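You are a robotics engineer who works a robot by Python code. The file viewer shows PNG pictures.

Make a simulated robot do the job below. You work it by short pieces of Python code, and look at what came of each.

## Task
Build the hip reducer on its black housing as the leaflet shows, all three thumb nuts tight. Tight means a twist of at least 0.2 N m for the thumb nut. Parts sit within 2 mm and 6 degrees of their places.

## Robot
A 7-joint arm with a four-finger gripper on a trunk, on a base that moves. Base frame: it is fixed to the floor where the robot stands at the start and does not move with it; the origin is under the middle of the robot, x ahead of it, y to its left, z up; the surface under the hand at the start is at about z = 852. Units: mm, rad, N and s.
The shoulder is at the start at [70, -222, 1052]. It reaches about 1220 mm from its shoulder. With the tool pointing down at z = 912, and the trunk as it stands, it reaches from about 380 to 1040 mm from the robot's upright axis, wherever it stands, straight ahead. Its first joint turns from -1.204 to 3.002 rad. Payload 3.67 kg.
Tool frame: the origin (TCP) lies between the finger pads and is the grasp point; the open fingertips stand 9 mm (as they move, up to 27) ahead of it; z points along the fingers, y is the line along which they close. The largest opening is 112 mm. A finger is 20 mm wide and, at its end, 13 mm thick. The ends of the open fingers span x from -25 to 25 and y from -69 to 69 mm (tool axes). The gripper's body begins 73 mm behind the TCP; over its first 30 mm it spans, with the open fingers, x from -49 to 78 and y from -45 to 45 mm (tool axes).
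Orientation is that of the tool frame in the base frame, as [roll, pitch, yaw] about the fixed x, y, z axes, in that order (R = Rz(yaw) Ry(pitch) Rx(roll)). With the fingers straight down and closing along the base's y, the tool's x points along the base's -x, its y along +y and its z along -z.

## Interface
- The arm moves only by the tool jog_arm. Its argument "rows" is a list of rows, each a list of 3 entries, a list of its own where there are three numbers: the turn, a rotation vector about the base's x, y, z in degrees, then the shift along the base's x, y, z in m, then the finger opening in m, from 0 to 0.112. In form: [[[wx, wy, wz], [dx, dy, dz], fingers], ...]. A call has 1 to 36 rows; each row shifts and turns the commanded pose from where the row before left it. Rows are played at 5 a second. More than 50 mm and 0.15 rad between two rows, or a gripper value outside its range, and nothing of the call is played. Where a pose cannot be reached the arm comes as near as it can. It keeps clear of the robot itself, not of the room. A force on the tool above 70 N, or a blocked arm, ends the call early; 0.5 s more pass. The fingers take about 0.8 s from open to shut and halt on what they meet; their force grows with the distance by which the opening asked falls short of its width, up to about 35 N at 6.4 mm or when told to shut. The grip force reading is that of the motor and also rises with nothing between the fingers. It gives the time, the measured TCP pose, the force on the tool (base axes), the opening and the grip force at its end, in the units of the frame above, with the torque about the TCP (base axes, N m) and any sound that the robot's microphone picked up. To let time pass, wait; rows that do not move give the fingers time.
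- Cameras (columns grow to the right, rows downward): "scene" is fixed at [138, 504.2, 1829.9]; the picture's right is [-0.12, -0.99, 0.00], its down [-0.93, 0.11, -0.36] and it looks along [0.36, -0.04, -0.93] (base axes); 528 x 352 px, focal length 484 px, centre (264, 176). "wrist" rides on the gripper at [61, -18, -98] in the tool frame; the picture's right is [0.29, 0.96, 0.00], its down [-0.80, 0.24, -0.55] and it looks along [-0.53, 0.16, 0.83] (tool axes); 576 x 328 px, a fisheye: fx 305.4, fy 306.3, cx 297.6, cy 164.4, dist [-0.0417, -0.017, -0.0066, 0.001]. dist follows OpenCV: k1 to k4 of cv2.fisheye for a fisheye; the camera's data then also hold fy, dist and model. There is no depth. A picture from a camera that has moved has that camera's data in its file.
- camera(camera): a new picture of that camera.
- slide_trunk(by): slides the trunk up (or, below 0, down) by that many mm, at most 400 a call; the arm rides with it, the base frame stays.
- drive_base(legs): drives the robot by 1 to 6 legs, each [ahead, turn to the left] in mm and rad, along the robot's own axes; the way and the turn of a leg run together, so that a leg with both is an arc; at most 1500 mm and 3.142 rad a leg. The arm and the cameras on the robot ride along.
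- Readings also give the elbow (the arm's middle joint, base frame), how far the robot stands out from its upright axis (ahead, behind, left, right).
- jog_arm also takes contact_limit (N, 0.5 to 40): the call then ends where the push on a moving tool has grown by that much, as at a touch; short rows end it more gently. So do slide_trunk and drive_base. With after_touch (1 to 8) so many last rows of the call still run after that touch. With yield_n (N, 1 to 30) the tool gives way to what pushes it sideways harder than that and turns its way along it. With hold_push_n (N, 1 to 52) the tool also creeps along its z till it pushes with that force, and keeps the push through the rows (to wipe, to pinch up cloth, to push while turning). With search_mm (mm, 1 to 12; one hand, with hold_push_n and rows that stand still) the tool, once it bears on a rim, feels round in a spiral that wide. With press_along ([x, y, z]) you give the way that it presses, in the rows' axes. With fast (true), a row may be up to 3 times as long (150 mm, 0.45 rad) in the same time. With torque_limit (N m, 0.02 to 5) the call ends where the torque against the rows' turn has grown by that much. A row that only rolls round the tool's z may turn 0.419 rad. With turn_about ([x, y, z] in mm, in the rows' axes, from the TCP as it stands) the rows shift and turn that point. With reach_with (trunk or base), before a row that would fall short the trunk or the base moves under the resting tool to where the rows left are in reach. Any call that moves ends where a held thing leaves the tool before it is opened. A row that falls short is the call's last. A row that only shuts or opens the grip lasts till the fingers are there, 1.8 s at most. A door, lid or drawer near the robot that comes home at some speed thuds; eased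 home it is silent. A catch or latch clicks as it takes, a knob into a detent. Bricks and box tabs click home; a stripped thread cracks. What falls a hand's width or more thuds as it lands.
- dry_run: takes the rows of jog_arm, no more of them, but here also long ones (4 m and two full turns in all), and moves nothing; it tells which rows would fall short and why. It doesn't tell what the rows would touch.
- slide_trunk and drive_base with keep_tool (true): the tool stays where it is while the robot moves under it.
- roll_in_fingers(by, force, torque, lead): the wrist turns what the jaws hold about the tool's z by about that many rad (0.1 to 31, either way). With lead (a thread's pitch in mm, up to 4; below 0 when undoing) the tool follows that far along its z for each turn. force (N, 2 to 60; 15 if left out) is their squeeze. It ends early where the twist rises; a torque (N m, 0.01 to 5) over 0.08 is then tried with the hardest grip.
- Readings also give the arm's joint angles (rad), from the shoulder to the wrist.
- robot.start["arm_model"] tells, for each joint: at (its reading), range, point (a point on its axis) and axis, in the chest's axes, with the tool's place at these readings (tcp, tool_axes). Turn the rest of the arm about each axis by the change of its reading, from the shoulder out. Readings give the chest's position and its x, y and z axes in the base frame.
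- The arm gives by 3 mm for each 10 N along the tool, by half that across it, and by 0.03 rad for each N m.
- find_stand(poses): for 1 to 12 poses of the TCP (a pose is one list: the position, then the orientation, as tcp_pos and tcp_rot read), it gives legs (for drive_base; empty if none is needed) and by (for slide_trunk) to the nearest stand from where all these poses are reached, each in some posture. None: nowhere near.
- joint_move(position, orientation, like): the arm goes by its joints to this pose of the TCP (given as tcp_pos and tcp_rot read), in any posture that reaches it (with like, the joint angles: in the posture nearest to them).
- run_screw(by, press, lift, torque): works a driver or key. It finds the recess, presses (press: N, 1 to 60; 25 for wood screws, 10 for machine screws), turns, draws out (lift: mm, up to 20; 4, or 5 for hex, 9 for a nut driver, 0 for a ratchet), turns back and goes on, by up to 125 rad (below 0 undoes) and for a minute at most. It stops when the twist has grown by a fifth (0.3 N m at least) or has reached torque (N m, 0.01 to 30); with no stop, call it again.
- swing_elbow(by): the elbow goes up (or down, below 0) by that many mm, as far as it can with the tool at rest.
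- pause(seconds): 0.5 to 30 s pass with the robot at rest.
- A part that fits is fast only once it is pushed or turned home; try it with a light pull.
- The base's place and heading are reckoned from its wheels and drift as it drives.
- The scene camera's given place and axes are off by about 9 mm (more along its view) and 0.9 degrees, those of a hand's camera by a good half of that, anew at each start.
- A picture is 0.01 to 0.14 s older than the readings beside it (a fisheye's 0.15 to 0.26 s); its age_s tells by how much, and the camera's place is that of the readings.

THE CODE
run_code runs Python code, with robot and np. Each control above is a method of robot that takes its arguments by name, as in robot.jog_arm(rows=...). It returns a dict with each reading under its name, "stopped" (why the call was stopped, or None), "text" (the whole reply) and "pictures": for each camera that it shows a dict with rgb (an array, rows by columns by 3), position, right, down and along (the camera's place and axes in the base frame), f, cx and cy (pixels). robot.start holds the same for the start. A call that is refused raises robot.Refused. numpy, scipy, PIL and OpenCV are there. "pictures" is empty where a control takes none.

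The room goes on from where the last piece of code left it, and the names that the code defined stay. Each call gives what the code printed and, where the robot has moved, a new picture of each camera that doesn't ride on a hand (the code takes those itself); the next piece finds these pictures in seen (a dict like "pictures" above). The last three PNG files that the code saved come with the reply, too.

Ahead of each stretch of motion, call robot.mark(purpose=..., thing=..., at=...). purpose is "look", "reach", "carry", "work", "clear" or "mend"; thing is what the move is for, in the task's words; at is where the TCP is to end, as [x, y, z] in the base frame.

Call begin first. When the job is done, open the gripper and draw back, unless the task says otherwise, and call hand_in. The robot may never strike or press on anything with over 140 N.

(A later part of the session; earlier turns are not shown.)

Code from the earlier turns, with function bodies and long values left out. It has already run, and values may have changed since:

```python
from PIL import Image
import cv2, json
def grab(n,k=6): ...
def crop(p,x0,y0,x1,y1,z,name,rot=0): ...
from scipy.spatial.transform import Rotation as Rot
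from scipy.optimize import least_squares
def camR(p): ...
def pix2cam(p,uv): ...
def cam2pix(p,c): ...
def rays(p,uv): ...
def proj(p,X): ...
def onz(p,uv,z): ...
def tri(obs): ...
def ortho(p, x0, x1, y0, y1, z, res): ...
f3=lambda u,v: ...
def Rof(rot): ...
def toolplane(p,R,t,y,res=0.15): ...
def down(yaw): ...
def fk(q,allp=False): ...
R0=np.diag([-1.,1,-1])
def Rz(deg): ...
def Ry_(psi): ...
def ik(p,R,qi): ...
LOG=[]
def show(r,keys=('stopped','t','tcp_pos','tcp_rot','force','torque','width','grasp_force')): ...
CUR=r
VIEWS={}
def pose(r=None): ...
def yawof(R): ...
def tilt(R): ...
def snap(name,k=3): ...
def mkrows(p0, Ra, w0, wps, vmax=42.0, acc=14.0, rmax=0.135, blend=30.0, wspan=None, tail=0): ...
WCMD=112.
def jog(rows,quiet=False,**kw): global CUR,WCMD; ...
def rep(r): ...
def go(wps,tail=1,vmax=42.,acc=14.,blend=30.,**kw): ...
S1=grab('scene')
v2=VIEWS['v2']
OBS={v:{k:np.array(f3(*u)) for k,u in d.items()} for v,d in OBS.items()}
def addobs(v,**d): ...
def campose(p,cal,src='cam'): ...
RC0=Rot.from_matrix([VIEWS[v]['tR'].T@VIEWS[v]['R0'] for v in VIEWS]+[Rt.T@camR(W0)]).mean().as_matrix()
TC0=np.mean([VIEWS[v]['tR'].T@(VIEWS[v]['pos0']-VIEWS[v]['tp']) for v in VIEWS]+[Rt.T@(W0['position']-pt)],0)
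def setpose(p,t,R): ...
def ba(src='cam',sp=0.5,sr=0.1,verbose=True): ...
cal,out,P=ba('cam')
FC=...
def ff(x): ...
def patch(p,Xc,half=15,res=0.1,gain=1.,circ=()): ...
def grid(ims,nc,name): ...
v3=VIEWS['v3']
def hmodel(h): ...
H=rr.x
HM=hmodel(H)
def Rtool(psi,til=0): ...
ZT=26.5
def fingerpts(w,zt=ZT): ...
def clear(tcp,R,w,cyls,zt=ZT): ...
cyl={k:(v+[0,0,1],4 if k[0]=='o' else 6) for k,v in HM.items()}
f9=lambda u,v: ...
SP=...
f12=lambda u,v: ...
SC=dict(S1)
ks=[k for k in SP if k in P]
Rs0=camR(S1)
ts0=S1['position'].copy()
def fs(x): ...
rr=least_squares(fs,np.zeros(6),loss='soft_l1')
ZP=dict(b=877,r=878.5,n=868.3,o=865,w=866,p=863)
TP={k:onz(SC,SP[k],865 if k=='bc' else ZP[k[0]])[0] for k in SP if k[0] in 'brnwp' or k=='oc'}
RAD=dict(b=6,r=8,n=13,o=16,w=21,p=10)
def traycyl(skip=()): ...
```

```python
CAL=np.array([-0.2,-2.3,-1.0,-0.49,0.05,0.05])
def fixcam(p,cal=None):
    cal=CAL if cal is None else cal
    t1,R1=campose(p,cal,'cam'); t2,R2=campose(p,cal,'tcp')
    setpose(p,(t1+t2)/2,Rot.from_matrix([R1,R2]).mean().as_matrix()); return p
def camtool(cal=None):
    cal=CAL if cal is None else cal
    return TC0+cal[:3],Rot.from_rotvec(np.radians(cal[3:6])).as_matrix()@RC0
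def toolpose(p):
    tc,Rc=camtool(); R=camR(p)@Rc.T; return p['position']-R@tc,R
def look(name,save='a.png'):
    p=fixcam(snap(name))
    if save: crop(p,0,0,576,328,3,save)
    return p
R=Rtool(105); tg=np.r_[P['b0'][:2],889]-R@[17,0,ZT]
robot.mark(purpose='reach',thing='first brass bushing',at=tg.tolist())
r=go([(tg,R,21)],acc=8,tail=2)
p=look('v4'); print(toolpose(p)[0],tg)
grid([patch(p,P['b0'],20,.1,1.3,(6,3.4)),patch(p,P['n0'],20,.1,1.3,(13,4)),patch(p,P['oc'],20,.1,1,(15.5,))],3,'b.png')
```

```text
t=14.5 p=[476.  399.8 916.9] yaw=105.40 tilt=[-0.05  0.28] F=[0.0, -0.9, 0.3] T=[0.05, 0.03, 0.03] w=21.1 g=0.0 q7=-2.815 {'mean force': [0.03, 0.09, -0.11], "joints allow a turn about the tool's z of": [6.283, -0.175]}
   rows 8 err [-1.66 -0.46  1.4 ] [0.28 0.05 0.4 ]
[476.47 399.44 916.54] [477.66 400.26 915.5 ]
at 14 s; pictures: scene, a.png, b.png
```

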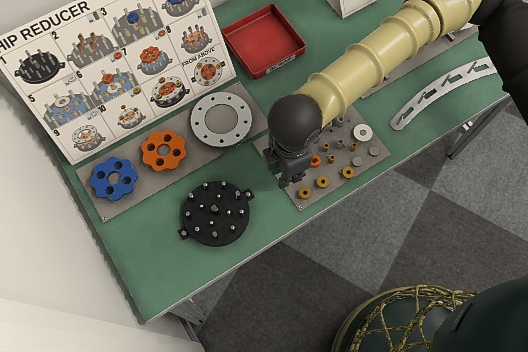

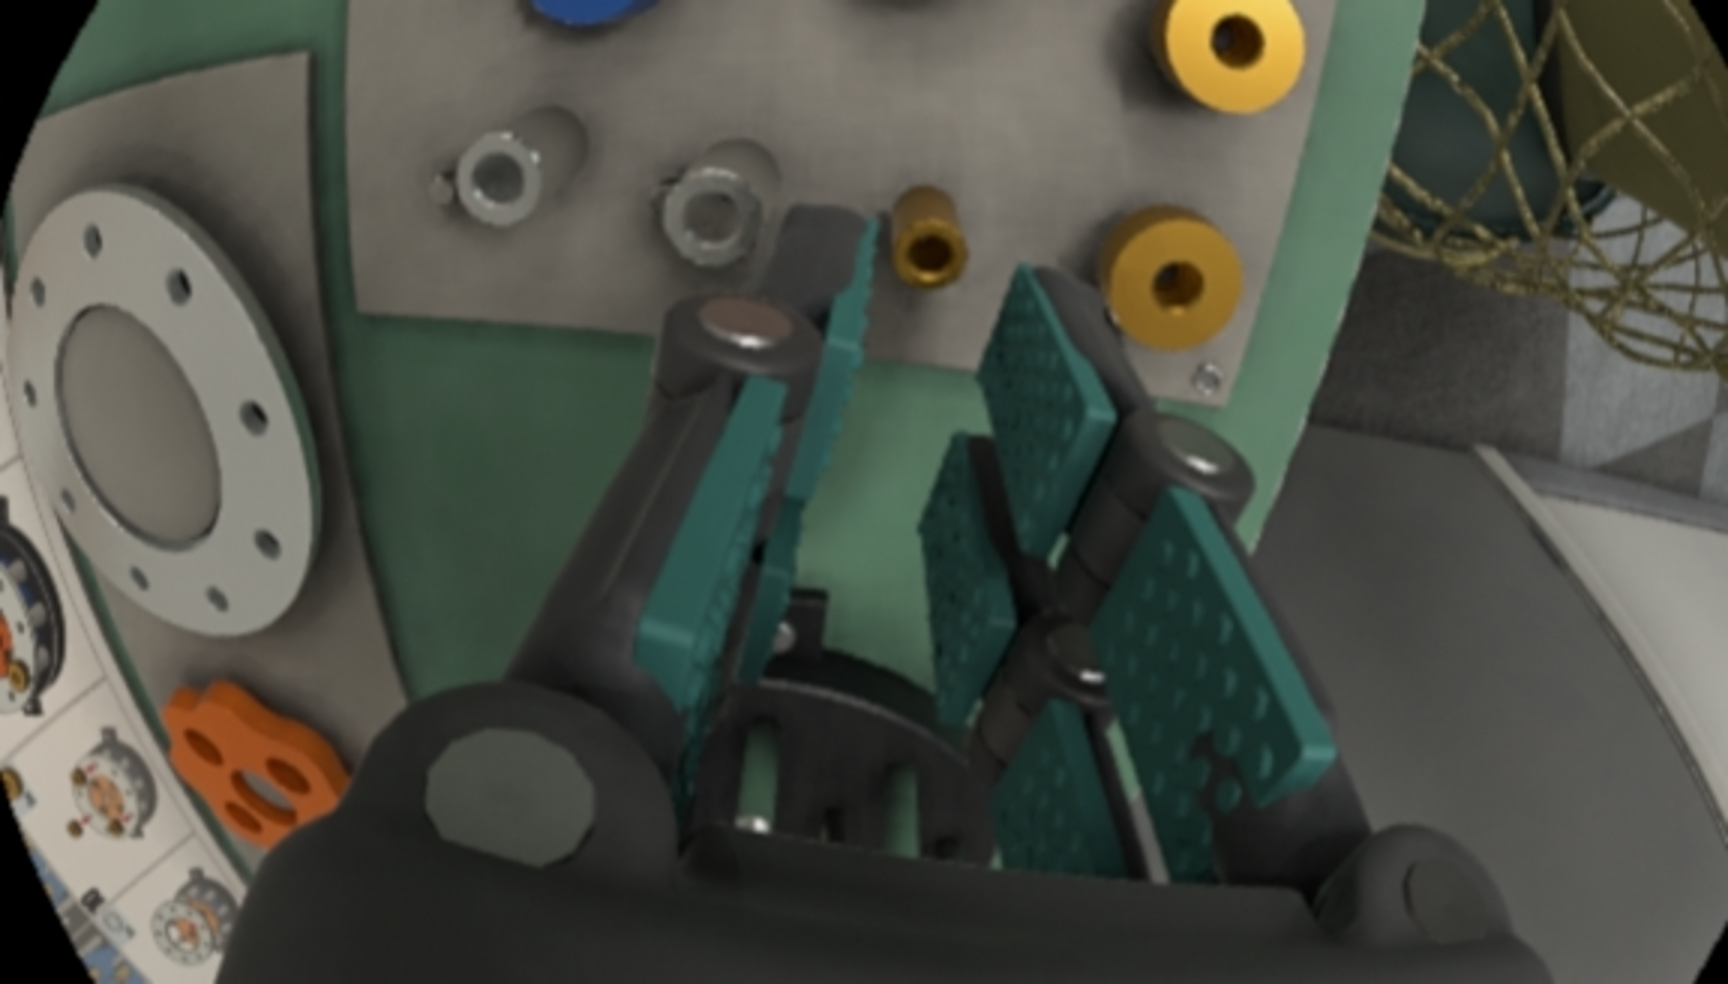

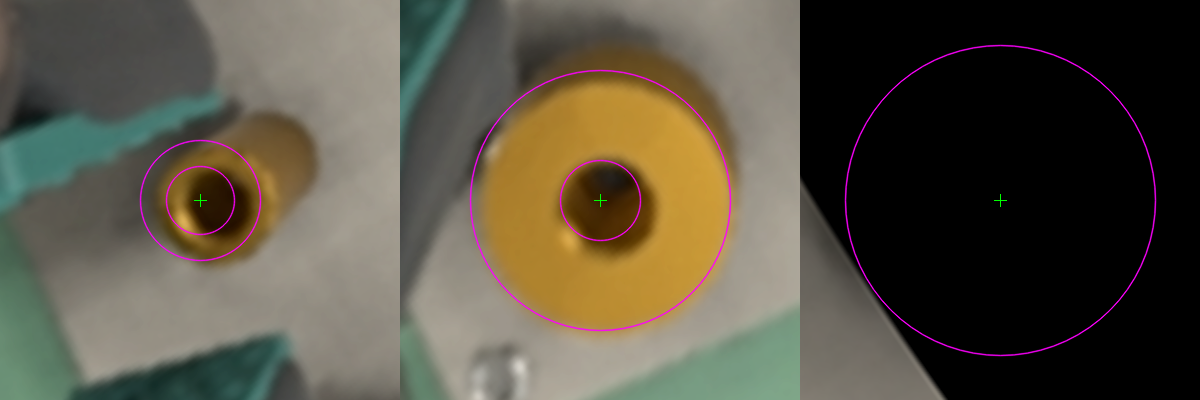

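```python
# cumulative command
cum={'v1':(np.zeros(3),np.eye(3))}; t_,R_=np.zeros(3),np.eye(3)
for (rows,kw,rr_),v in zip(LOG,['v2','v3','v4']):
    for row in rows: t_=t_+np.array(row[1])*1000; R_=Rot.from_rotvec(np.radians(row[0])).as_matrix()@R_
    cum[v]=(t_,R_)
def camtcp(p): R=p['R0']@RC0.T; return p['pos0']-R@TC0,R
for v in cum:
    p=VIEWS[v]; a,b=camtcp(p); t_,R_=cum[v]
    print(v,p['tp']-t_,a-t_,np.degrees(Rot.from_matrix(R_.T@p['tR']@R0.T).as_rotvec()),np.degrees(Rot.from_matrix(R_.T@b@R0.T).as_rotvec()))
def ringfit(p,Xc,radii,it=4,win=1.5,ang=None,ch=None,ret=False):
    # radii: list of (r, sign) ; sign=+1 brighter outward. returns centre on plane z and radii
    Xc=np.array(Xc,float); rs=[r_[0] for r_ in radii]; img=(p['rgb']@(np.array(ch) if ch is not None else np.ones(3)/3)).astype(np.float32)
    for it_ in range(it):
        pts=[];ids=[]
        for j,rr_ in enumerate(radii):
            A=np.radians(np.arange(0,360,6) if len(rr_)<3 else np.arange(rr_[2][0],rr_[2][1],5)); d=np.arange(-win,win+.01,.1)
            Q=Xc+np.stack([np.cos(A),np.sin(A),0*A],1)[:,None,:]*(rs[j]+d)[None,:,None]
            uv=proj(p,Q.reshape(-1,3)).astype(np.float32).reshape(len(A),len(d),2)
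            val=cv2.remap(img,uv[...,0],uv[...,1],cv2.INTER_CUBIC); g=np.gradient(cv2.GaussianBlur(val,(7,1),1.5),axis=1)*rr_[1]
            for a in range(len(A)):
                m=g[a].argmax()
                if 0<m<len(d)-1 and g[a,m]>0.4:
                    w_=np.clip(g[a]-0.6*g[a,m],0,None); dd=(w_*d).sum()/w_.sum()
                    pts.append(Xc[:2]+(rs[j]+dd)*np.array([np.cos(A[a]),np.sin(A[a])])); ids.append(j)
        pts=np.array(pts);ids=np.array(ids)
        f=least_squares(lambda x:np.linalg.norm(pts-x[:2],axis=1)-x[2:][ids],np.r_[Xc[:2],rs],loss='cauchy',f_scale=0.15)
        Xc[:2]=f.x[:2]; rs=list(f.x[2:])
    return Xc,np.round(rs,2),round(float(np.median(np.abs(f.fun))),2),len(pts)
addobs('v4',b0=(930,253),r0=(711,218),r1=(498,179),n0=(1178,284),n1=(1237,41),ts0=(1207,378),e1=(779,636))
for v in ('v3','v4'):
    for k,rad in (('b0',[(3.4,1)]),('n0',[(4.6,1)]),('n1',[(4.6,1)]),('r0',[(4.4,1)]),('r1',[(4.4,1)])):
        p=VIEWS[v]; res=ringfit(p,onz(p,OBS[v][k],P[k][2])[0],rad); new=proj(p,res[0])[0]; print(v,k,res,new-OBS[v][k]); OBS[v][k]=new
cal,out,P=ba('tcp'); cal,out,P=ba('cam')
crop(VIEWS['v4'],250,50,400,250,7,'a.png')
```

```text
v1 [ 434.3  465.5 1142.3] [ 433.65  465.46 1141.76] [-0.2   0.23 -1.06] [-0.18  0.16 -0.98]
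v2 [ 433.   466.4 1142.8] [ 434.03  466.85 1142.56] [-0.24  0.35 -0.88] [-0.32  0.32 -1.  ]
v3 [ 434.3  465.5 1140.7] [ 434.18  465.1  1141.81] [-0.15  0.17 -1.25] [ 0.01  0.21 -1.21]
v4 [ 432.64  465.04 1142.1 ] [ 433.59  464.33 1141.37] [-0.17 -0.11 -0.85] [-0.29  0.06 -0.86]
v3 b0 (array([482.05, 383.69, 876.82]), array([3.17]), 0.09, 60) [ 0.24 -0.19]
v3 n0 (array([440.46, 365.34, 868.06]), array([4.22]), 0.14, 60) [0.27 0.05]
v3 n1 (array([458.57, 323.7 , 867.99]), array([4.61]), 0.09, 60) [0.05 0.73]
v3 r0 (array([514.26, 393.94, 878.62]), array([4.31]), 0.12, 60) [0.22 0.23]
v3 r1 (array([549.13, 404.6 , 878.45]), array([4.14]), 0.08, 60) [0.16 0.24]
v4 b0 (array([481.68, 381.88, 876.82]), array([3.33]), 0.1, 60) [ 0.01 -0.02]
v4 n0 (array([439.81, 364.72, 868.06]), array([4.76]), 0.06, 60) [-0.09  0.65]
v4 n1 (array([458.46, 322.93, 867.99]), array([4.83]), 0.04, 60) [0.11 0.13]
v4 r0 (array([514.69, 393.74, 878.62]), array([4.38]), 0.12, 60) [-0.17 -0.69]
v4 r1 (array([549.49, 404.47, 878.45]), array([4.37]), 0.15, 60) [ 0.32 -0.45]
tcp cost 36.3 cal [-0.37 -3.42  0.09 -0.58  0.15 -0.18] sd [1.2  1.05 4.   0.17 0.19 0.38]
  v1 [-0.09  0.27  0.06  0.05  0.01  0.05] {}
  v2 [ 0.12 -0.36  0.11 -0.04 -0.02  0.  ] {}
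  v3 [-0.18 -0.35  0.22  0.03  0.05 -0.  ] {'b0': [0.7, -0.8], 'e1': [0.2, 0.9]}
  v4 [ 0.14  0.46 -0.41 -0.04 -0.03 -0.05] {'b0': [-0.9, 0.8], 'e1': [-0.8, -0.5], 'ts0': [0.8, -0.1]}
cam cost 38.3 cal [-0.86 -2.22  0.01 -0.5   0.16  0.35] sd [1.23 1.06 4.   0.17 0.19 0.39]
  v1 [ 0.02  0.41  0.31  0.06 -0.03 -0.02] {'o0': [0.7, 0.3]}
  v2 [ 0.06 -0.63 -0.04 -0.05 -0.01  0.08] {'bc': [0.3, 0.8]}
  v3 [ 0.15 -0.41 -0.47 -0.01 -0.04 -0.02] {'b0': [0.7, -0.8], 'ts0': [-0.8, -0.2]}
  v4 [-0.24  0.64  0.17 -0.01  0.03 -0.05] {'b0': [-0.9, 0.8], 'e1': [-0.8, -0.4], 'ts0': [0.9, -0.0]}
at 14 s; pictures: a.png
```

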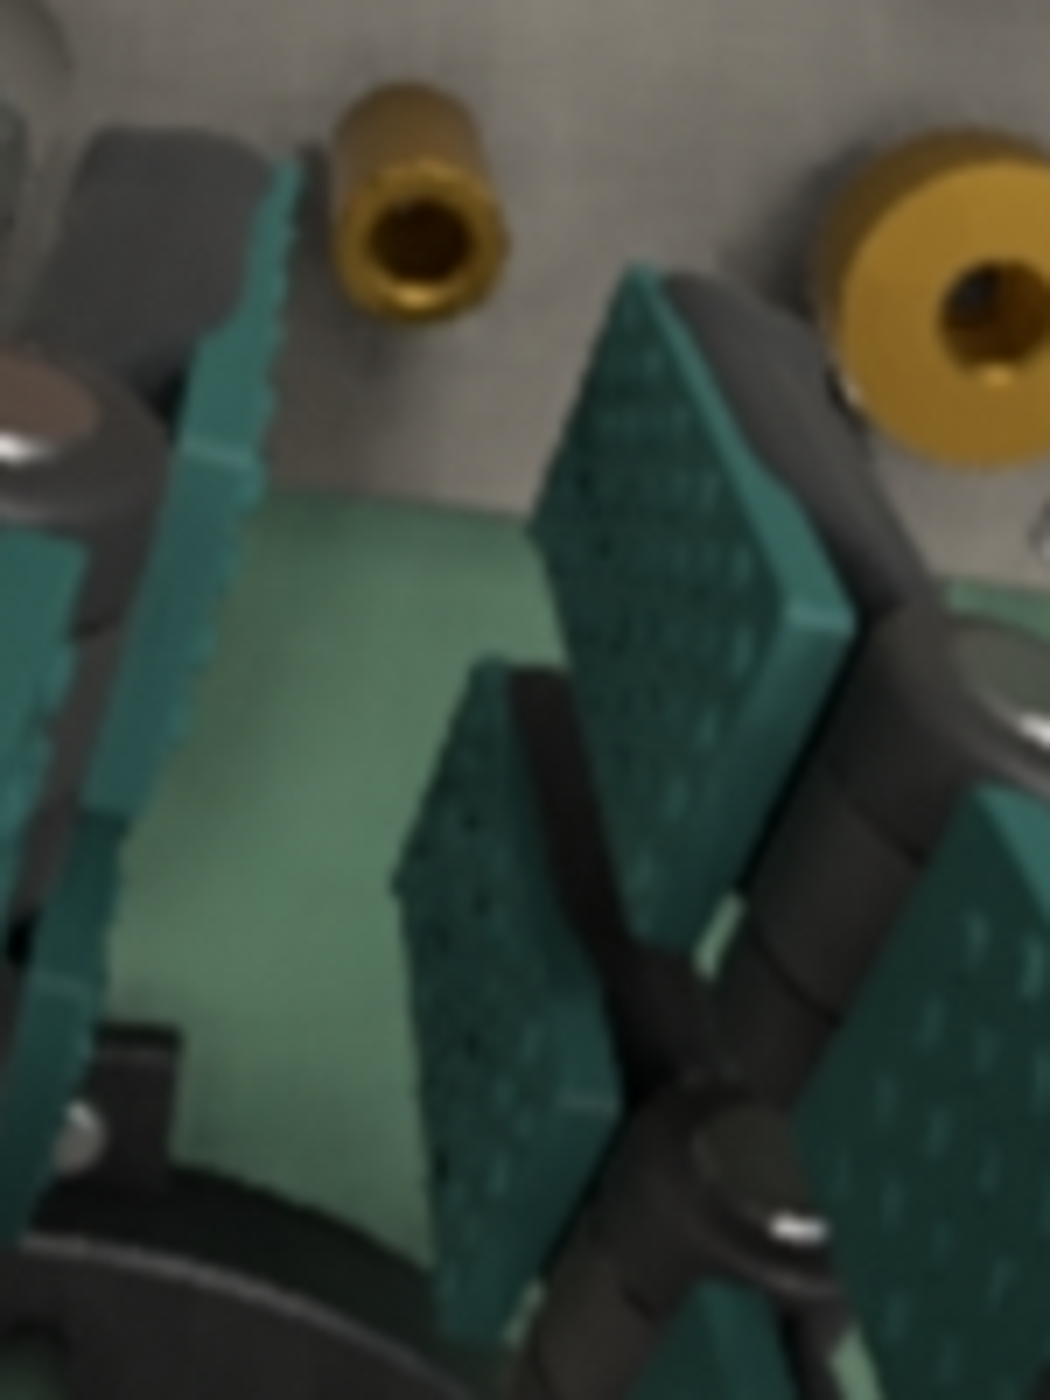

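```python
FOBS=[((k[0],k[1]*56.05,0),np.array(f3(*u))) for k,u in FC.items()]+[((25,10.55,1),np.array([340.3,87.4])),((5,10.55,1),np.array([325.0,125.3])),((-5,10.55,1),np.array([317.9,143.9])),((-25,10.55,1),np.array([305.6,175.6])),((25,-10.55,1),np.array([292.4,72.4]))]
def meanpose(p,cal):
    t1,R1=campose(p,cal,'cam'); t2,R2=campose(p,cal,'tcp'); return (t1+t2)/2,Rot.from_matrix([R1,R2]).mean().as_matrix()
def ba2(sp=0.45,sr=0.08,verbose=True):
    vs=list(OBS); ks=[k for k in sorted({k for v in vs for k in OBS[v]}) if sum(k in OBS[v] for v in vs)>1 and k not in HM]
    X0=np.array([tri([(VIEWS[v],OBS[v][k]) for v in vs if k in OBS[v]])[0] for k in ks]); nv=len(vs)
    base={v:meanpose(VIEWS[v],np.zeros(6)) for v in vs}
    def f(x,full=False):
        cal=x[:6]; fp=x[6:9]; h=x[9:17]; D=x[17:17+6*nv].reshape(-1,6); Pd=dict(zip(ks,x[17+6*nv:].reshape(-1,3))); Pd.update(hmodel(h)); res=[]; out={}
        Rc=Rot.from_rotvec(np.radians(cal[3:6])).as_matrix()@RC0
        for j,v in enumerate(vs):
            t,R=base[v]; Rt_=R@RC0.T; t=t+Rt_@cal[:3]+D[j,:3]; R=Rot.from_rotvec(np.radians(D[j,3:])).as_matrix()@Rt_@Rc
            kk=[k for k in OBS[v] if k in Pd]
            e=cam2pix(VIEWS[v],(np.array([Pd[k] for k in kk])-t)@R)-np.array([OBS[v][k] for k in kk]); res.append(e.ravel()/0.35); out[v]=(t,R,dict(zip(kk,e)))
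        Pp=np.array([[k[0]-np.sign(k[0])*fp[1]*(1 if abs(k[0])==25 else -1),k[1]+np.sign(k[1])*fp[2],fp[0] if k[2] else 9] for k,u in FOBS])
        e=cam2pix(v2,(Pp-TC0-cal[:3])@Rc)-np.array([u for k,u in FOBS])
        if full: return out,Pd,e
        return np.r_[np.concatenate(res),e.ravel()/0.8,(fp-[26.5,0,0])/[1,.5,.5],cal[:3]/4,cal[3:]/0.6,(D[:,:3]/sp).ravel(),(D[:,3:]/sr).ravel()]
    r=least_squares(f,np.r_[CAL,26.5,0,0,H,np.zeros(6*nv),X0.ravel()],loss='soft_l1',f_scale=1.5)
    sd=np.sqrt(np.diag(np.linalg.inv(r.jac.T@r.jac))); out,Pd,e=f(r.x,True)
    if verbose:
        print('cost',round(r.cost,1),'cal',r.x[:9],'sd',sd[:9]); print('H',r.x[9:17],sd[9:17]); print('fing',np.round(e.ravel(),1))
        for j,v in enumerate(vs): print(' ',v,r.x[17+6*j:23+6*j],{k:np.round(e,1).tolist() for k,e in out[v][2].items() if np.abs(e).max()>0.7})
    for v in out: setpose(VIEWS[v],*out[v][:2])
    return r.x[:6],r.x[9:17],Pd
CAL,H,P=ba2(); HM=hmodel(H)
for k in P:
    if k not in HM: print(k,P[k])
t,R=toolpose(VIEWS['v4']); print(t,yawof(R),tilt(R)); 
b=onz(VIEWS['v4'],OBS['v4']['b0'],P['b0'][2])[0]; print('b0 in tool',R.T@(b-t))
```

```text
cost 49.2 cal [-0.19 -2.55 -1.9  -0.56  0.06  0.06 26.64  0.26  0.32] sd [0.39 0.39 0.48 0.12 0.13 0.13 0.47 0.13 0.2 ]
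H [426.83 554.72 -66.04  54.62  28.85 896.5  904.73 888.56] [0.42 0.57 0.16 0.2  0.15 0.83 0.8  0.88]
fing [ 1.9 -0.4 -1.4  0.   1.8  0.9 -0.7 -0.2 -0.  -0.7  0.3  0.1  0.1 -0.4 -0.2  1.  -0.7 -0.2  0.4 -0.3  0.2 -0.   0.3  0.1 -0.4  0.9]
  v1 [-0.24  0.2   0.25  0.03  0.04 -0.01] {}
  v2 [ 0.14 -0.74 -0.09 -0.03 -0.02  0.01] {'bc': [0.2, 0.7]}
  v3 [ 0.08 -0.2  -0.06  0.02 -0.01  0.  ] {'b0': [0.6, -0.8], 'e1': [0.1, 0.8], 'ts0': [-0.7, -0.1]}
  v4 [ 0.01  0.73 -0.08  0.   -0.   -0.03] {'b0': [-1.1, 0.8], 'ts0': [0.8, -0.0], 'e1': [-1.0, -0.4]}
b0 [482.04 383.2  877.81]
bc [555.94 364.79 866.31]
e1 [457.92 483.29 858.67]
e2 [395.07 624.97 859.29]
n0 [440.46 365.33 869.82]
n1 [458.93 323.74 869.91]
n2 [471.74 266.5  870.49]
oc [510.66 333.76 866.17]
od [580.77 650.72 868.41]
r0 [514.58 394.12 880.2 ]
r1 [549.26 404.66 880.35]
r2 [602.31 337.88 880.07]
sh [427.91 556.65 889.88]
ts0 [415.67 378.35 857.48]
ts1 [728.   467.89 855.51]
[476.51 400.2  916.45] 105.3679011225889 [0.03 0.22]
b0 in tool [18.54 -0.41 38.58]
at 14 s; pictures: none, as the robot has not moved
```

```python
CP,CR=toolpose(VIEWS['v4'])
CR=Rot.from_matrix([cum['v4'][1]@Rot.from_rotvec(np.radians([-0.2,0.16,-1.0])).as_matrix()@R0,CR]).mean().as_matrix()
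def track(rows,r,kw):
    global CP,CR
    for row in rows: CP=CP+np.array(row[1])*1000; CR=Rot.from_rotvec(np.radians(row[0])).as_matrix()@CR
    p,R=pose(r); e=p-CP; er=Rot.from_matrix(R@CR.T).as_rotvec()
    if r['stopped'] or np.abs(e).max()>2.8 or np.linalg.norm(er)>0.02 or any(k in kw for k in('hold_push_n','yield_n')):
        CP=p.copy(); print('   (resync)',e,np.degrees(er))
        if np.linalg.norm(er)>0.01: CR=R
    else: CP=CP+0.15*e; CR=Rot.from_rotvec(0.2*er).as_matrix()@CR
    return e
def jog(rows,quiet=False,**kw):
    global CUR,WCMD
    r=robot.jog_arm(rows=rows,**kw); CUR=r; WCMD=rows[-1][2]*1000; LOG.append((rows,kw,{k:v for k,v in r.items() if k!='pictures'}))
    if not quiet: rep(r)
    e=track(rows,r,kw)
    if not quiet: print('   rows',len(rows),'read-cmd',e)
    return r
def go(wps,tail=1,vmax=42.,acc=14.,blend=30.,then=(),**kw):
    rows=mkrows(CP,CR,WCMD,wps,vmax=vmax,acc=acc,blend=blend,tail=tail)+list(then)
    return jog(rows,**kw)
Z=lambda w,n=1:[[[0,0,0],[0,0,0],w/1000.] for i in range(n)]
ZT=26.6
R=Rtool(105); tg=np.r_[b[:2],P['b0'][2]-7.5]-R@[18,0,ZT]+(CP-t)
robot.mark(purpose='reach',thing='first brass bushing',at=tg.tolist())
r=go([(tg,R,21)],acc=4,tail=1,then=Z(8.5,3))
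p=look('g0')
```

```text
t=16.6 p=[478.5 397.6 896.4] yaw=104.83 tilt=[-0.08 -0.26] F=[-0.5, 1.0, 0.0] T=[0.05, -0.03, 0.02] w=12.0 g=15.7 q7=-2.81 {'mean force': [0.1, 0.14, 0.29], "joints allow a turn about the tool's z of": [5.76, -0.175]}
   rows 9 read-cmd [ 1.32 -2.36 -0.51]
at 17 s; pictures: scene, a.png
```

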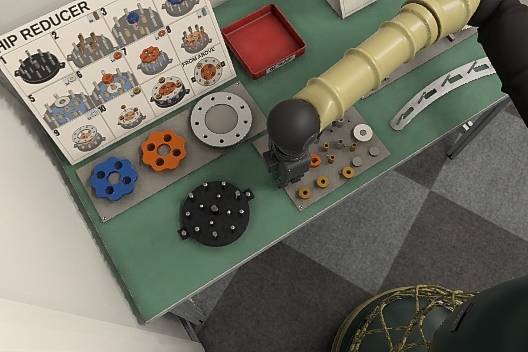

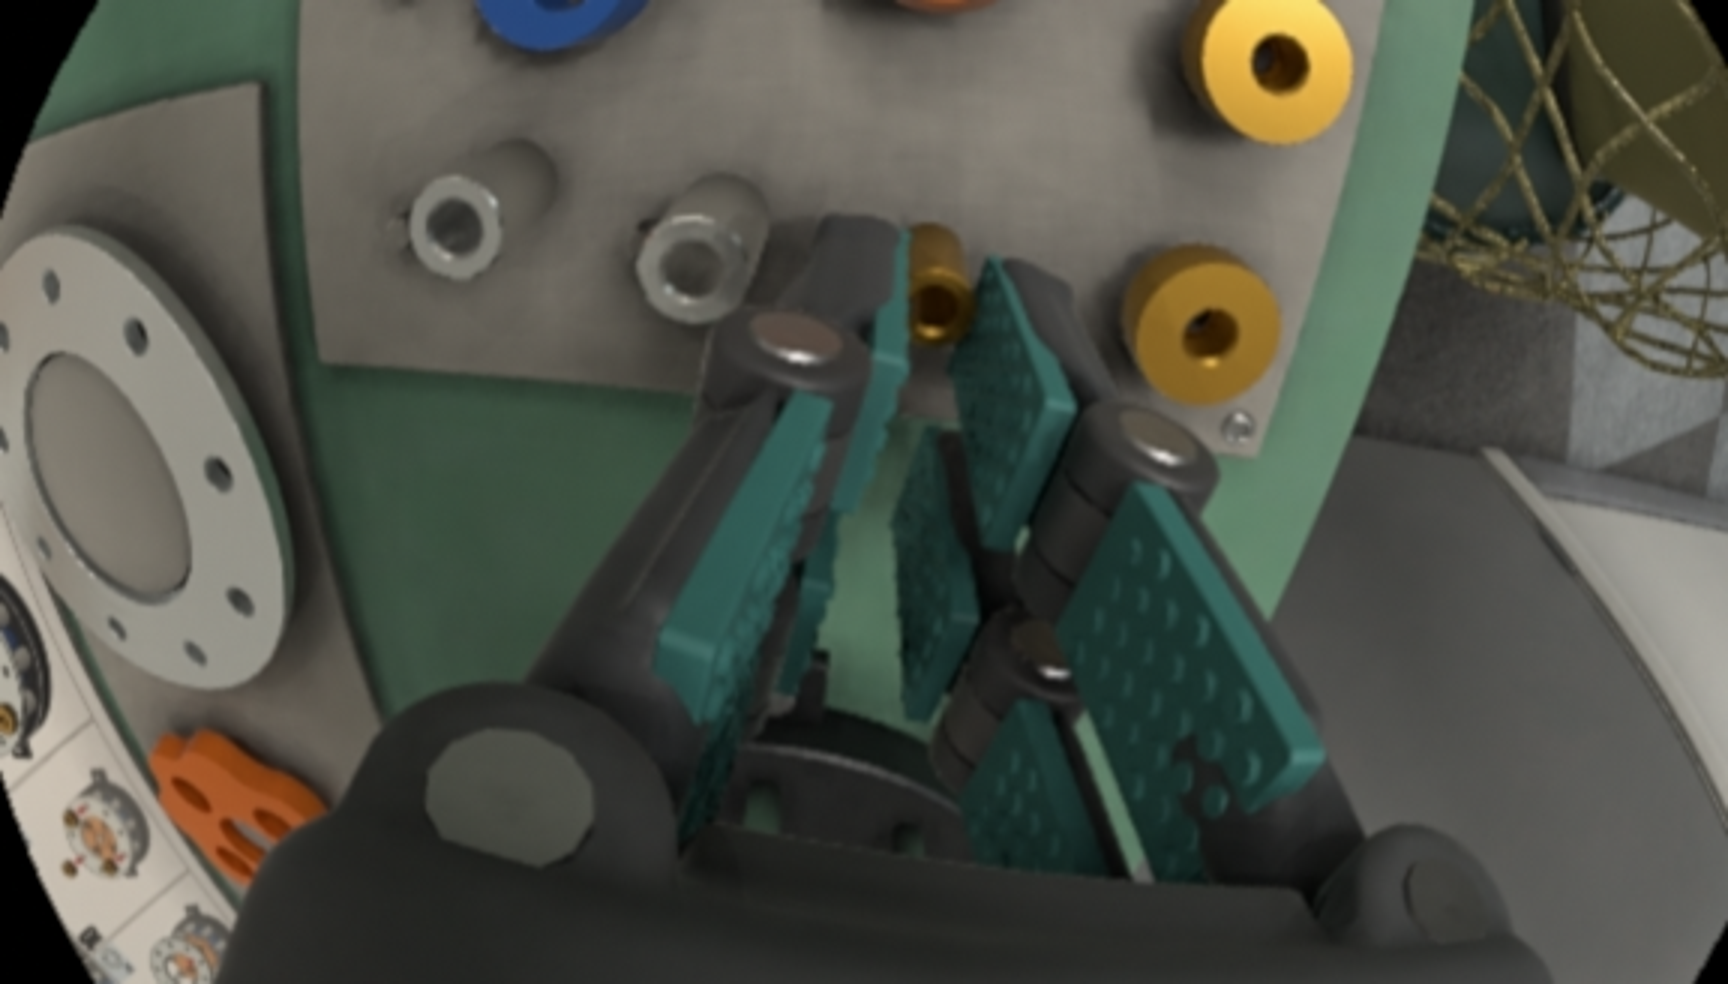

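```python
def pnp(p,pts,uvs,sp=1.0,sr=0.12,spx=0.35,verbose=True):
    t0=p['position'].copy(); R0_=camR(p); pts=np.array(pts); uvs=np.array(uvs)
    def f(x):
        R=Rot.from_rotvec(np.radians(x[3:])).as_matrix()@R0_
        return np.r_[((cam2pix(p,(pts-t0-x[:3])@R)-uvs)/spx).ravel(),x[:3]/sp,x[3:]/sr]
    r=least_squares(f,np.zeros(6),loss='soft_l1',f_scale=1.5)
    setpose(p,t0+r.x[:3],Rot.from_rotvec(np.radians(r.x[3:])).as_matrix()@R0_)
    if verbose: print('pnp',r.x,'res',np.round(r.fun[:-6]*spx,1).tolist())
p=VIEWS['g0']; o={}
for k,rad in (('n0',[(4.6,1)]),('n1',[(4.6,1)]),('r0',[(4.4,1)]),('r1',[(4.4,1)])):
    g=dict(n0=(1211,334),n1=(1280,62),r0=(692,268),r1=(455,226))[k]
    res=ringfit(p,onz(p,f3(*g),P[k][2])[0],rad); o[k]=proj(p,res[0])[0]
o['ts0']=np.array(f3(1238,428))
print('cam-derived',camtcp(p)[0],'reading',p['tp'],'cmd',tg)
pnp(p,[P[k] for k in o],list(o.values()))
t,R=toolpose(p); print(t,yawof(R),tilt(R))
res=ringfit(p,onz(p,f3(934,306),P['b0'][2])[0],[(3.4,1)]); print(res,R.T@(res[0]-t))
grid([patch(p,res[0],20,.05,1.6,(6,3.4))],1,'a.png')
```

```text
cam-derived [478.33 398.42 897.5 ] reading [478.5 397.6 896.4] cmd [477.18 399.96 896.91]
pnp [-0.27  1.03  0.84  0.06  0.06  0.05] res [-0.2, -0.1, -0.2, -0.1, 0.1, 0.2, -0.0, -0.1, 0.5, 0.2]
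[477.99 399.1  897.88] 104.90254396236618 [-0.17 -0.16]
(array([482.69, 382.82, 877.81]), array([3.49]), 0.13, 60) [16.9  -0.43 20.1 ]
at 17 s; pictures: a.png
```

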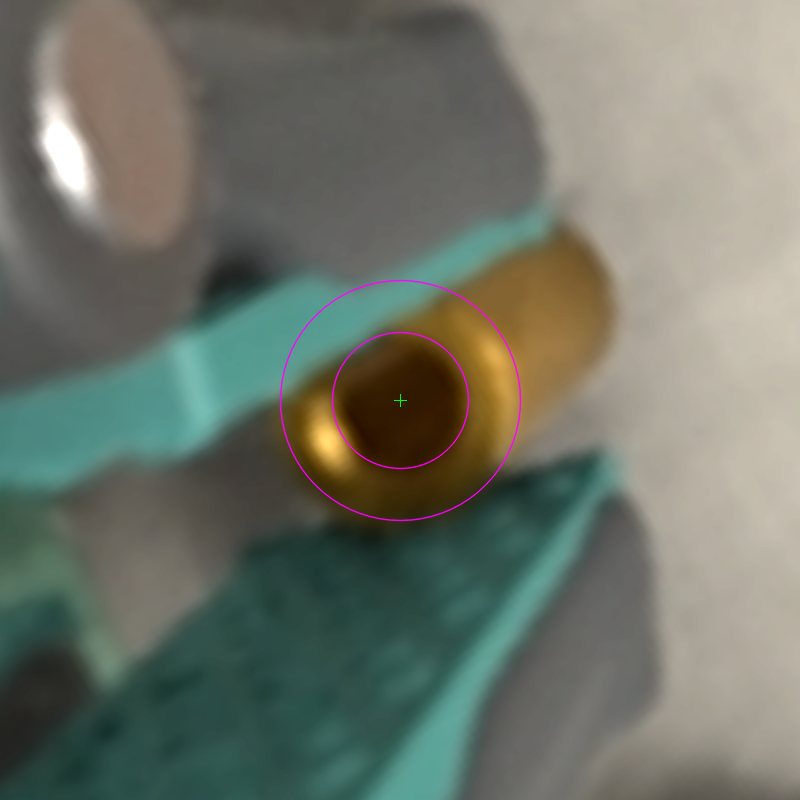

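```python
HB=np.array([16.9,-0.3,42.0])  # bushing bottom in tool
def diryaw(a,b): d=HM[b]-HM[a]; return np.degrees(np.arctan2(d[1],d[0]))
for i in range(4): print(i,[(k,round(diryaw('i%d'%i,k),1),round(np.linalg.norm((HM[k]-HM['i%d'%i])[:2]),1)) for k in HM if k[0]=='o' and np.linalg.norm((HM[k]-HM['i%d'%i])[:2])<36])
CP=0.5*(CP+t)
R=Rtool(diryaw('i1','o3')); tg=np.r_[HM['i1'][:2],896]-R@HB
robot.mark(purpose='carry',thing='first brass bushing',at=(tg-[0,0,28]).tolist())
r=go([(CP+[0,0,66],CR,None),(tg+[0,0,24],R,None),(tg,R,None)],acc=10,blend=[35,22],tail=2)
p=look('h0')
def overlay(p,pts,name,z=3,box=(0,0,576,328),gain=1.):
    x0,y0,x1,y1=box
    im=np.array(Image.fromarray(np.clip(p['rgb']*gain,0,255).astype(np.uint8)[y0:y1,x0:x1]).resize(((x1-x0)*z,(y1-y0)*z),Image.BICUBIC))
    for k,X_ in pts.items():
        u=(proj(p,X_)[0]-[x0,y0]+.5)*z-.5; u=(int(round(u[0])),int(round(u[1])))
        cv2.drawMarker(im,u,(255,0,0),cv2.MARKER_CROSS,10,1); cv2.putText(im,k,(u[0]+14,u[1]-10),0,0.5,(255,255,0),1)
    Image.fromarray(im).save(name)
overlay(p,HM,'a.png')
```

```text
0 [('o1', np.float64(-31.6), np.float64(26.0)), ('o2', np.float64(42.1), np.float64(35.1))]
1 [('o3', np.float64(38.4), np.float64(27.8)), ('o4', np.float64(117.1), np.float64(31.0))]
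2 [('o5', np.float64(110.8), np.float64(31.0)), ('o6', np.float64(-170.4), np.float64(27.8))]
3 [('o7', np.float64(-174.1), np.float64(35.1)), ('o8', np.float64(-100.5), np.float64(26.0))]
t=20.2 p=[448.9 592.  937.8] yaw=38.25 tilt=[-0.2 -0.2] F=[1.0, -0.3, 0.4] T=[0.04, 0.0, -0.02] w=12.0 g=15.2 q7=-1.744 {'mean force': [-0.19, -0.18, -0.15], "joints allow a turn about the tool's z of": [5.236, -1.222]}
   rows 17 read-cmd [-1.36 -0.37 -0.2 ]
at 20 s; pictures: scene, a.png
```

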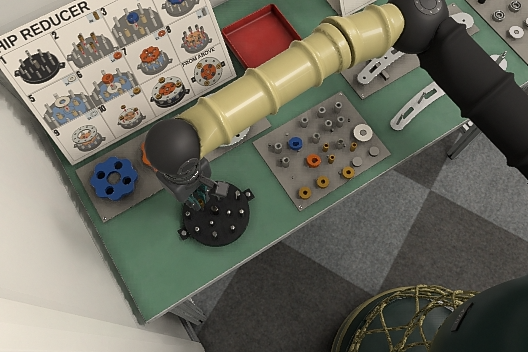

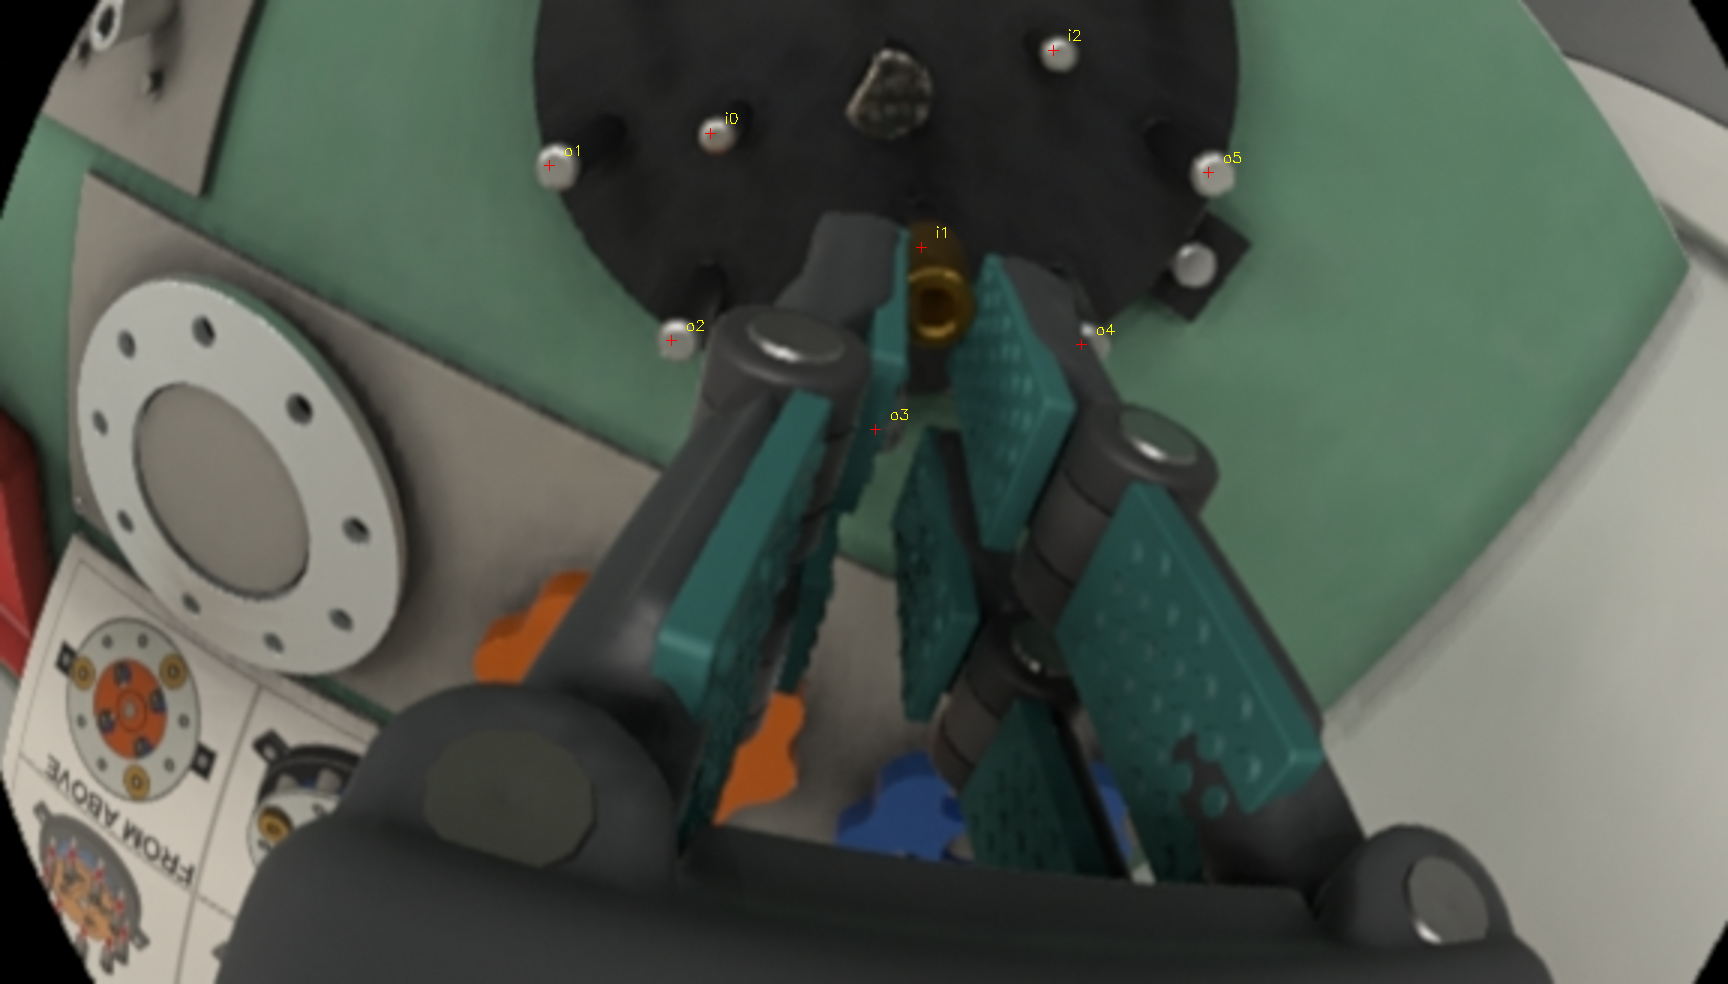

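```python
def pinobs(p,keys,clipv=120,save=None):
    q=dict(p); q['rgb']=np.minimum(p['rgb'],clipv); o={}; ims=[]
    for k in keys:
        r0=3.1 if k[0]=='i' else 4.1
        X0=HM[k].copy()
        # coarse: best disc match in the red channel
        a=ortho(q,X0[0]-8,X0[0]+8,X0[1]-8,X0[1]+8,X0[2],0.2)[...,0].astype(np.float32)
        yy,xx=np.mgrid[-28:29,-28:29]*0.2; rr_=np.hypot(xx,yy); K=(rr_<r0)/np.sum(rr_<r0)-((rr_>=r0)&(rr_<r0+1.4))/np.sum((rr_>=r0)&(rr_<r0+1.4))
        c=cv2.filter2D(a,-1,K.astype(np.float32))[22:59,22:59]; i,j=np.unravel_index(c.argmax(),c.shape); X0[:2]-=np.array([i-18,j-18])*0.2
        res=ringfit(q,X0,[(r0,-1)],ch=[1,0,0],win=1.2); o[k]=proj(p,res[0])[0]
        if save: ims.append(patch(p,res[0],8,.06,1.2,(res[1][0],)))
        print('  ',k,(res[0]-HM[k])[:2],res[1:],end=';')
    print()
    if save: grid(ims,min(len(ims),6),save)
    return o
p=VIEWS['h0']; OBS['h0']=pinobs(p,['i0','i2','o1','o2','o5'],save='a.png')
OBS['v2'].update(pinobs(VIEWS['v2'],['i0','i1','i2','i3','o1','o2','o4','o5','o7','o8'],save='b.png'))
addobs('h0',e2=(1193,265)); OBS['g0']=o
CAL,H,P=ba2(); HM=hmodel(H)
t,R=toolpose(p); print(t,yawof(R),tilt(R),'CP',CP)
print('bushing bottom - pin',t+R@HB-HM['i1'])
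```

```text
i0 [-0.7   0.82] (array([2.96]), 0.03, 60);   i2 [-0.46  0.87] (array([2.88]), 0.05, 60);   o1 [-0.87  0.86] (array([3.85]), 0.13, 60);   o2 [-0.92  0.42] (array([3.72]), 0.17, 60);   o5 [-0.5   0.72] (array([3.88]), 0.07, 60);
   i0 [ 0.16 -0.05] (array([3.1]), 0.09, 60);   i1 [0.02 0.1 ] (array([3.18]), 0.11, 60);   i2 [ 0.15 -0.1 ] (array([3.01]), 0.1, 60);   i3 [0.22 0.19] (array([3.03]), 0.09, 60);   o1 [0.15 0.03] (array([4.06]), 0.06, 60);   o2 [ 0.19 -0.16] (array([3.99]), 0.15, 60);   o4 [ 0.24 -0.14] (array([4.05]), 0.11, 60);   o5 [ 0.01 -0.  ] (array([4.12]), 0.07, 60);   o7 [-0.08 -0.02] (array([4.06]), 0.07, 60);   o8 [ 0.12 -0.13] (array([4.11]), 0.09, 60);
cost 55.8 cal [-0.26 -2.63 -2.05 -0.56  0.12  0.02 26.72  0.25  0.34] sd [0.38 0.37 0.47 0.11 0.12 0.12 0.47 0.13 0.19]
H [426.7  555.1  -66.05  54.85  28.96 895.57 903.83 887.76] [0.34 0.43 0.14 0.18 0.13 0.71 0.72 0.77]
fing [ 2.1 -0.5 -1.3 -0.   1.9  0.9 -0.6 -0.2 -0.1 -0.6  0.3  0.2  0.1 -0.4 -0.2  1.1 -0.6 -0.1  0.4 -0.3  0.3 -0.   0.3  0.1 -0.3  0.9]
  v1 [-0.3   0.22  0.49  0.04  0.03 -0.02] {}
  v2 [-0.1  -0.44 -0.3  -0.04  0.02  0.01] {'bc': [0.2, 0.7]}
  v3 [ 0.24 -0.46 -0.23 -0.01 -0.01 -0.01] {'b0': [0.6, -0.8], 'e1': [0.1, 0.8], 'ts0': [-0.9, -0.2]}
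  v4 [ 0.08  0.45 -0.41 -0.01 -0.02 -0.04] {'b0': [-1.1, 0.8], 'e1': [-1.0, -0.4]}
  h0 [ 0.32 -0.36  0.14 -0.02 -0.04  0.02] {}
  g0 [-0.23  0.7   0.35  0.05  0.03  0.02] {}
[449.73 591.67 938.06] 38.29908751141224 [-0.09 -0.13] CP [450.05 592.31 937.97]
bushing bottom - pin [-0.52 -1.25  8.35]
at 20 s; pictures: a.png, b.png
```

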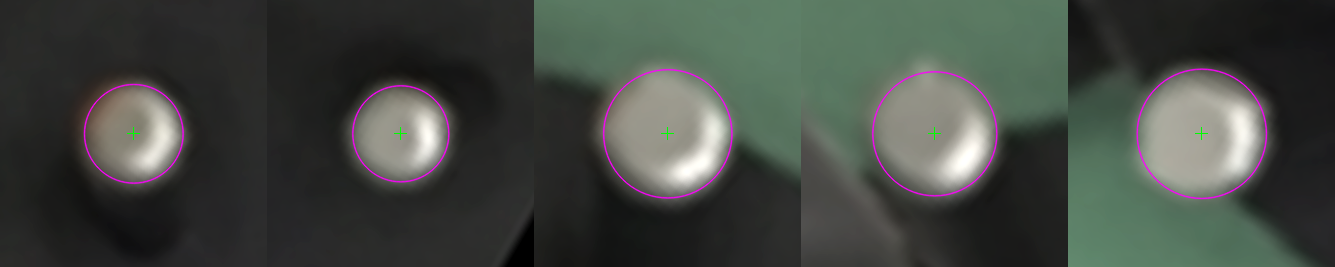

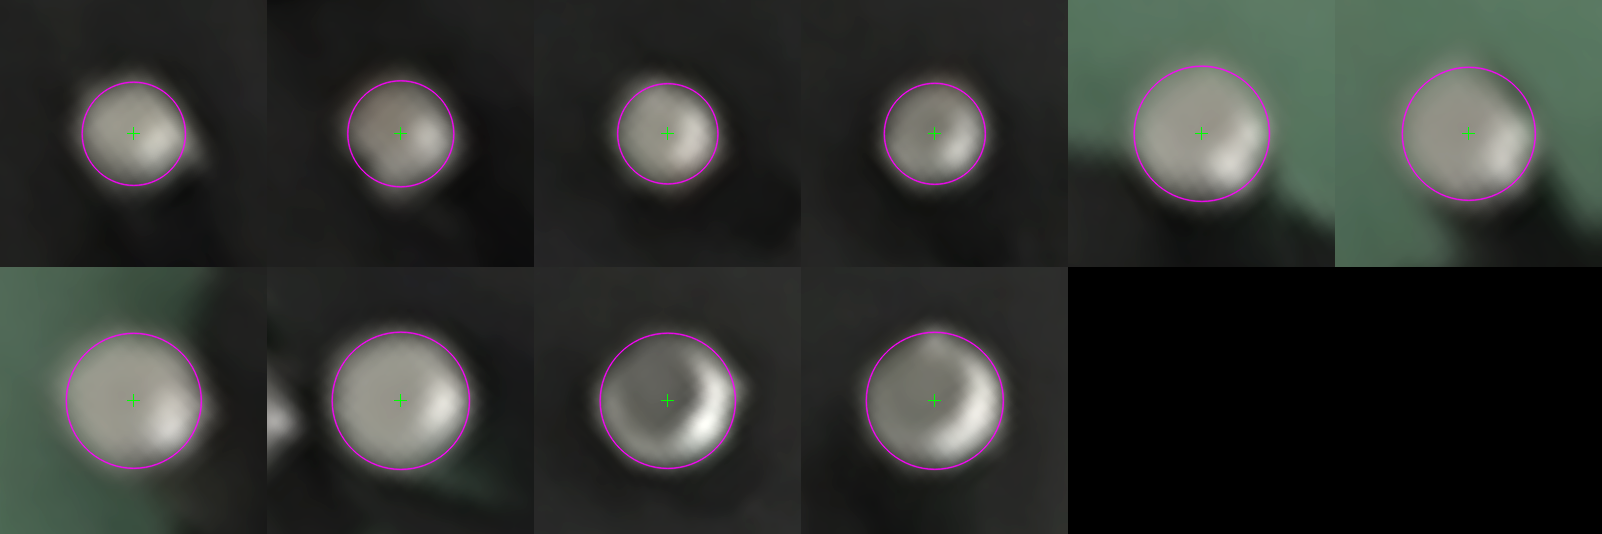

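```python
def steps(dxy,dzs,w=None,dyaw=0):
    w=(WCMD if w is None else w)/1000.
    rows=[[[0,0,0],[0,0,-d/1000.],w] for d in dzs]
    rows[0][1][0]=dxy[0]/1000.; rows[0][1][1]=dxy[1]/1000.; rows[0][0][2]=float(dyaw)
    return rows
e=t+R@HB-HM['i1']
robot.mark(purpose='carry',thing='first brass bushing',at=(t-[e[0],e[1],29]).tolist())
r=jog(steps(-e[:2],[2,2.5,2,2,2,3,4,4,3,2,1.5,1.5,1.5]),contact_limit=4)
p=look('h0b'); overlay(p,HM,'a.png')
```

```text
t=23.1 p=[451.1 592.6 909.1] yaw=38.25 tilt=[-0.2 -0.2] F=[-0.1, -0.2, 0.4] T=[0.01, 0.01, -0.03] w=12.0 g=15.8 q7=-1.744 {"joints allow a turn about the tool's z of": [5.236, -1.222]}
   rows 13 read-cmd [ 0.53 -0.97  2.13]
at 23 s; pictures: scene, a.png
```

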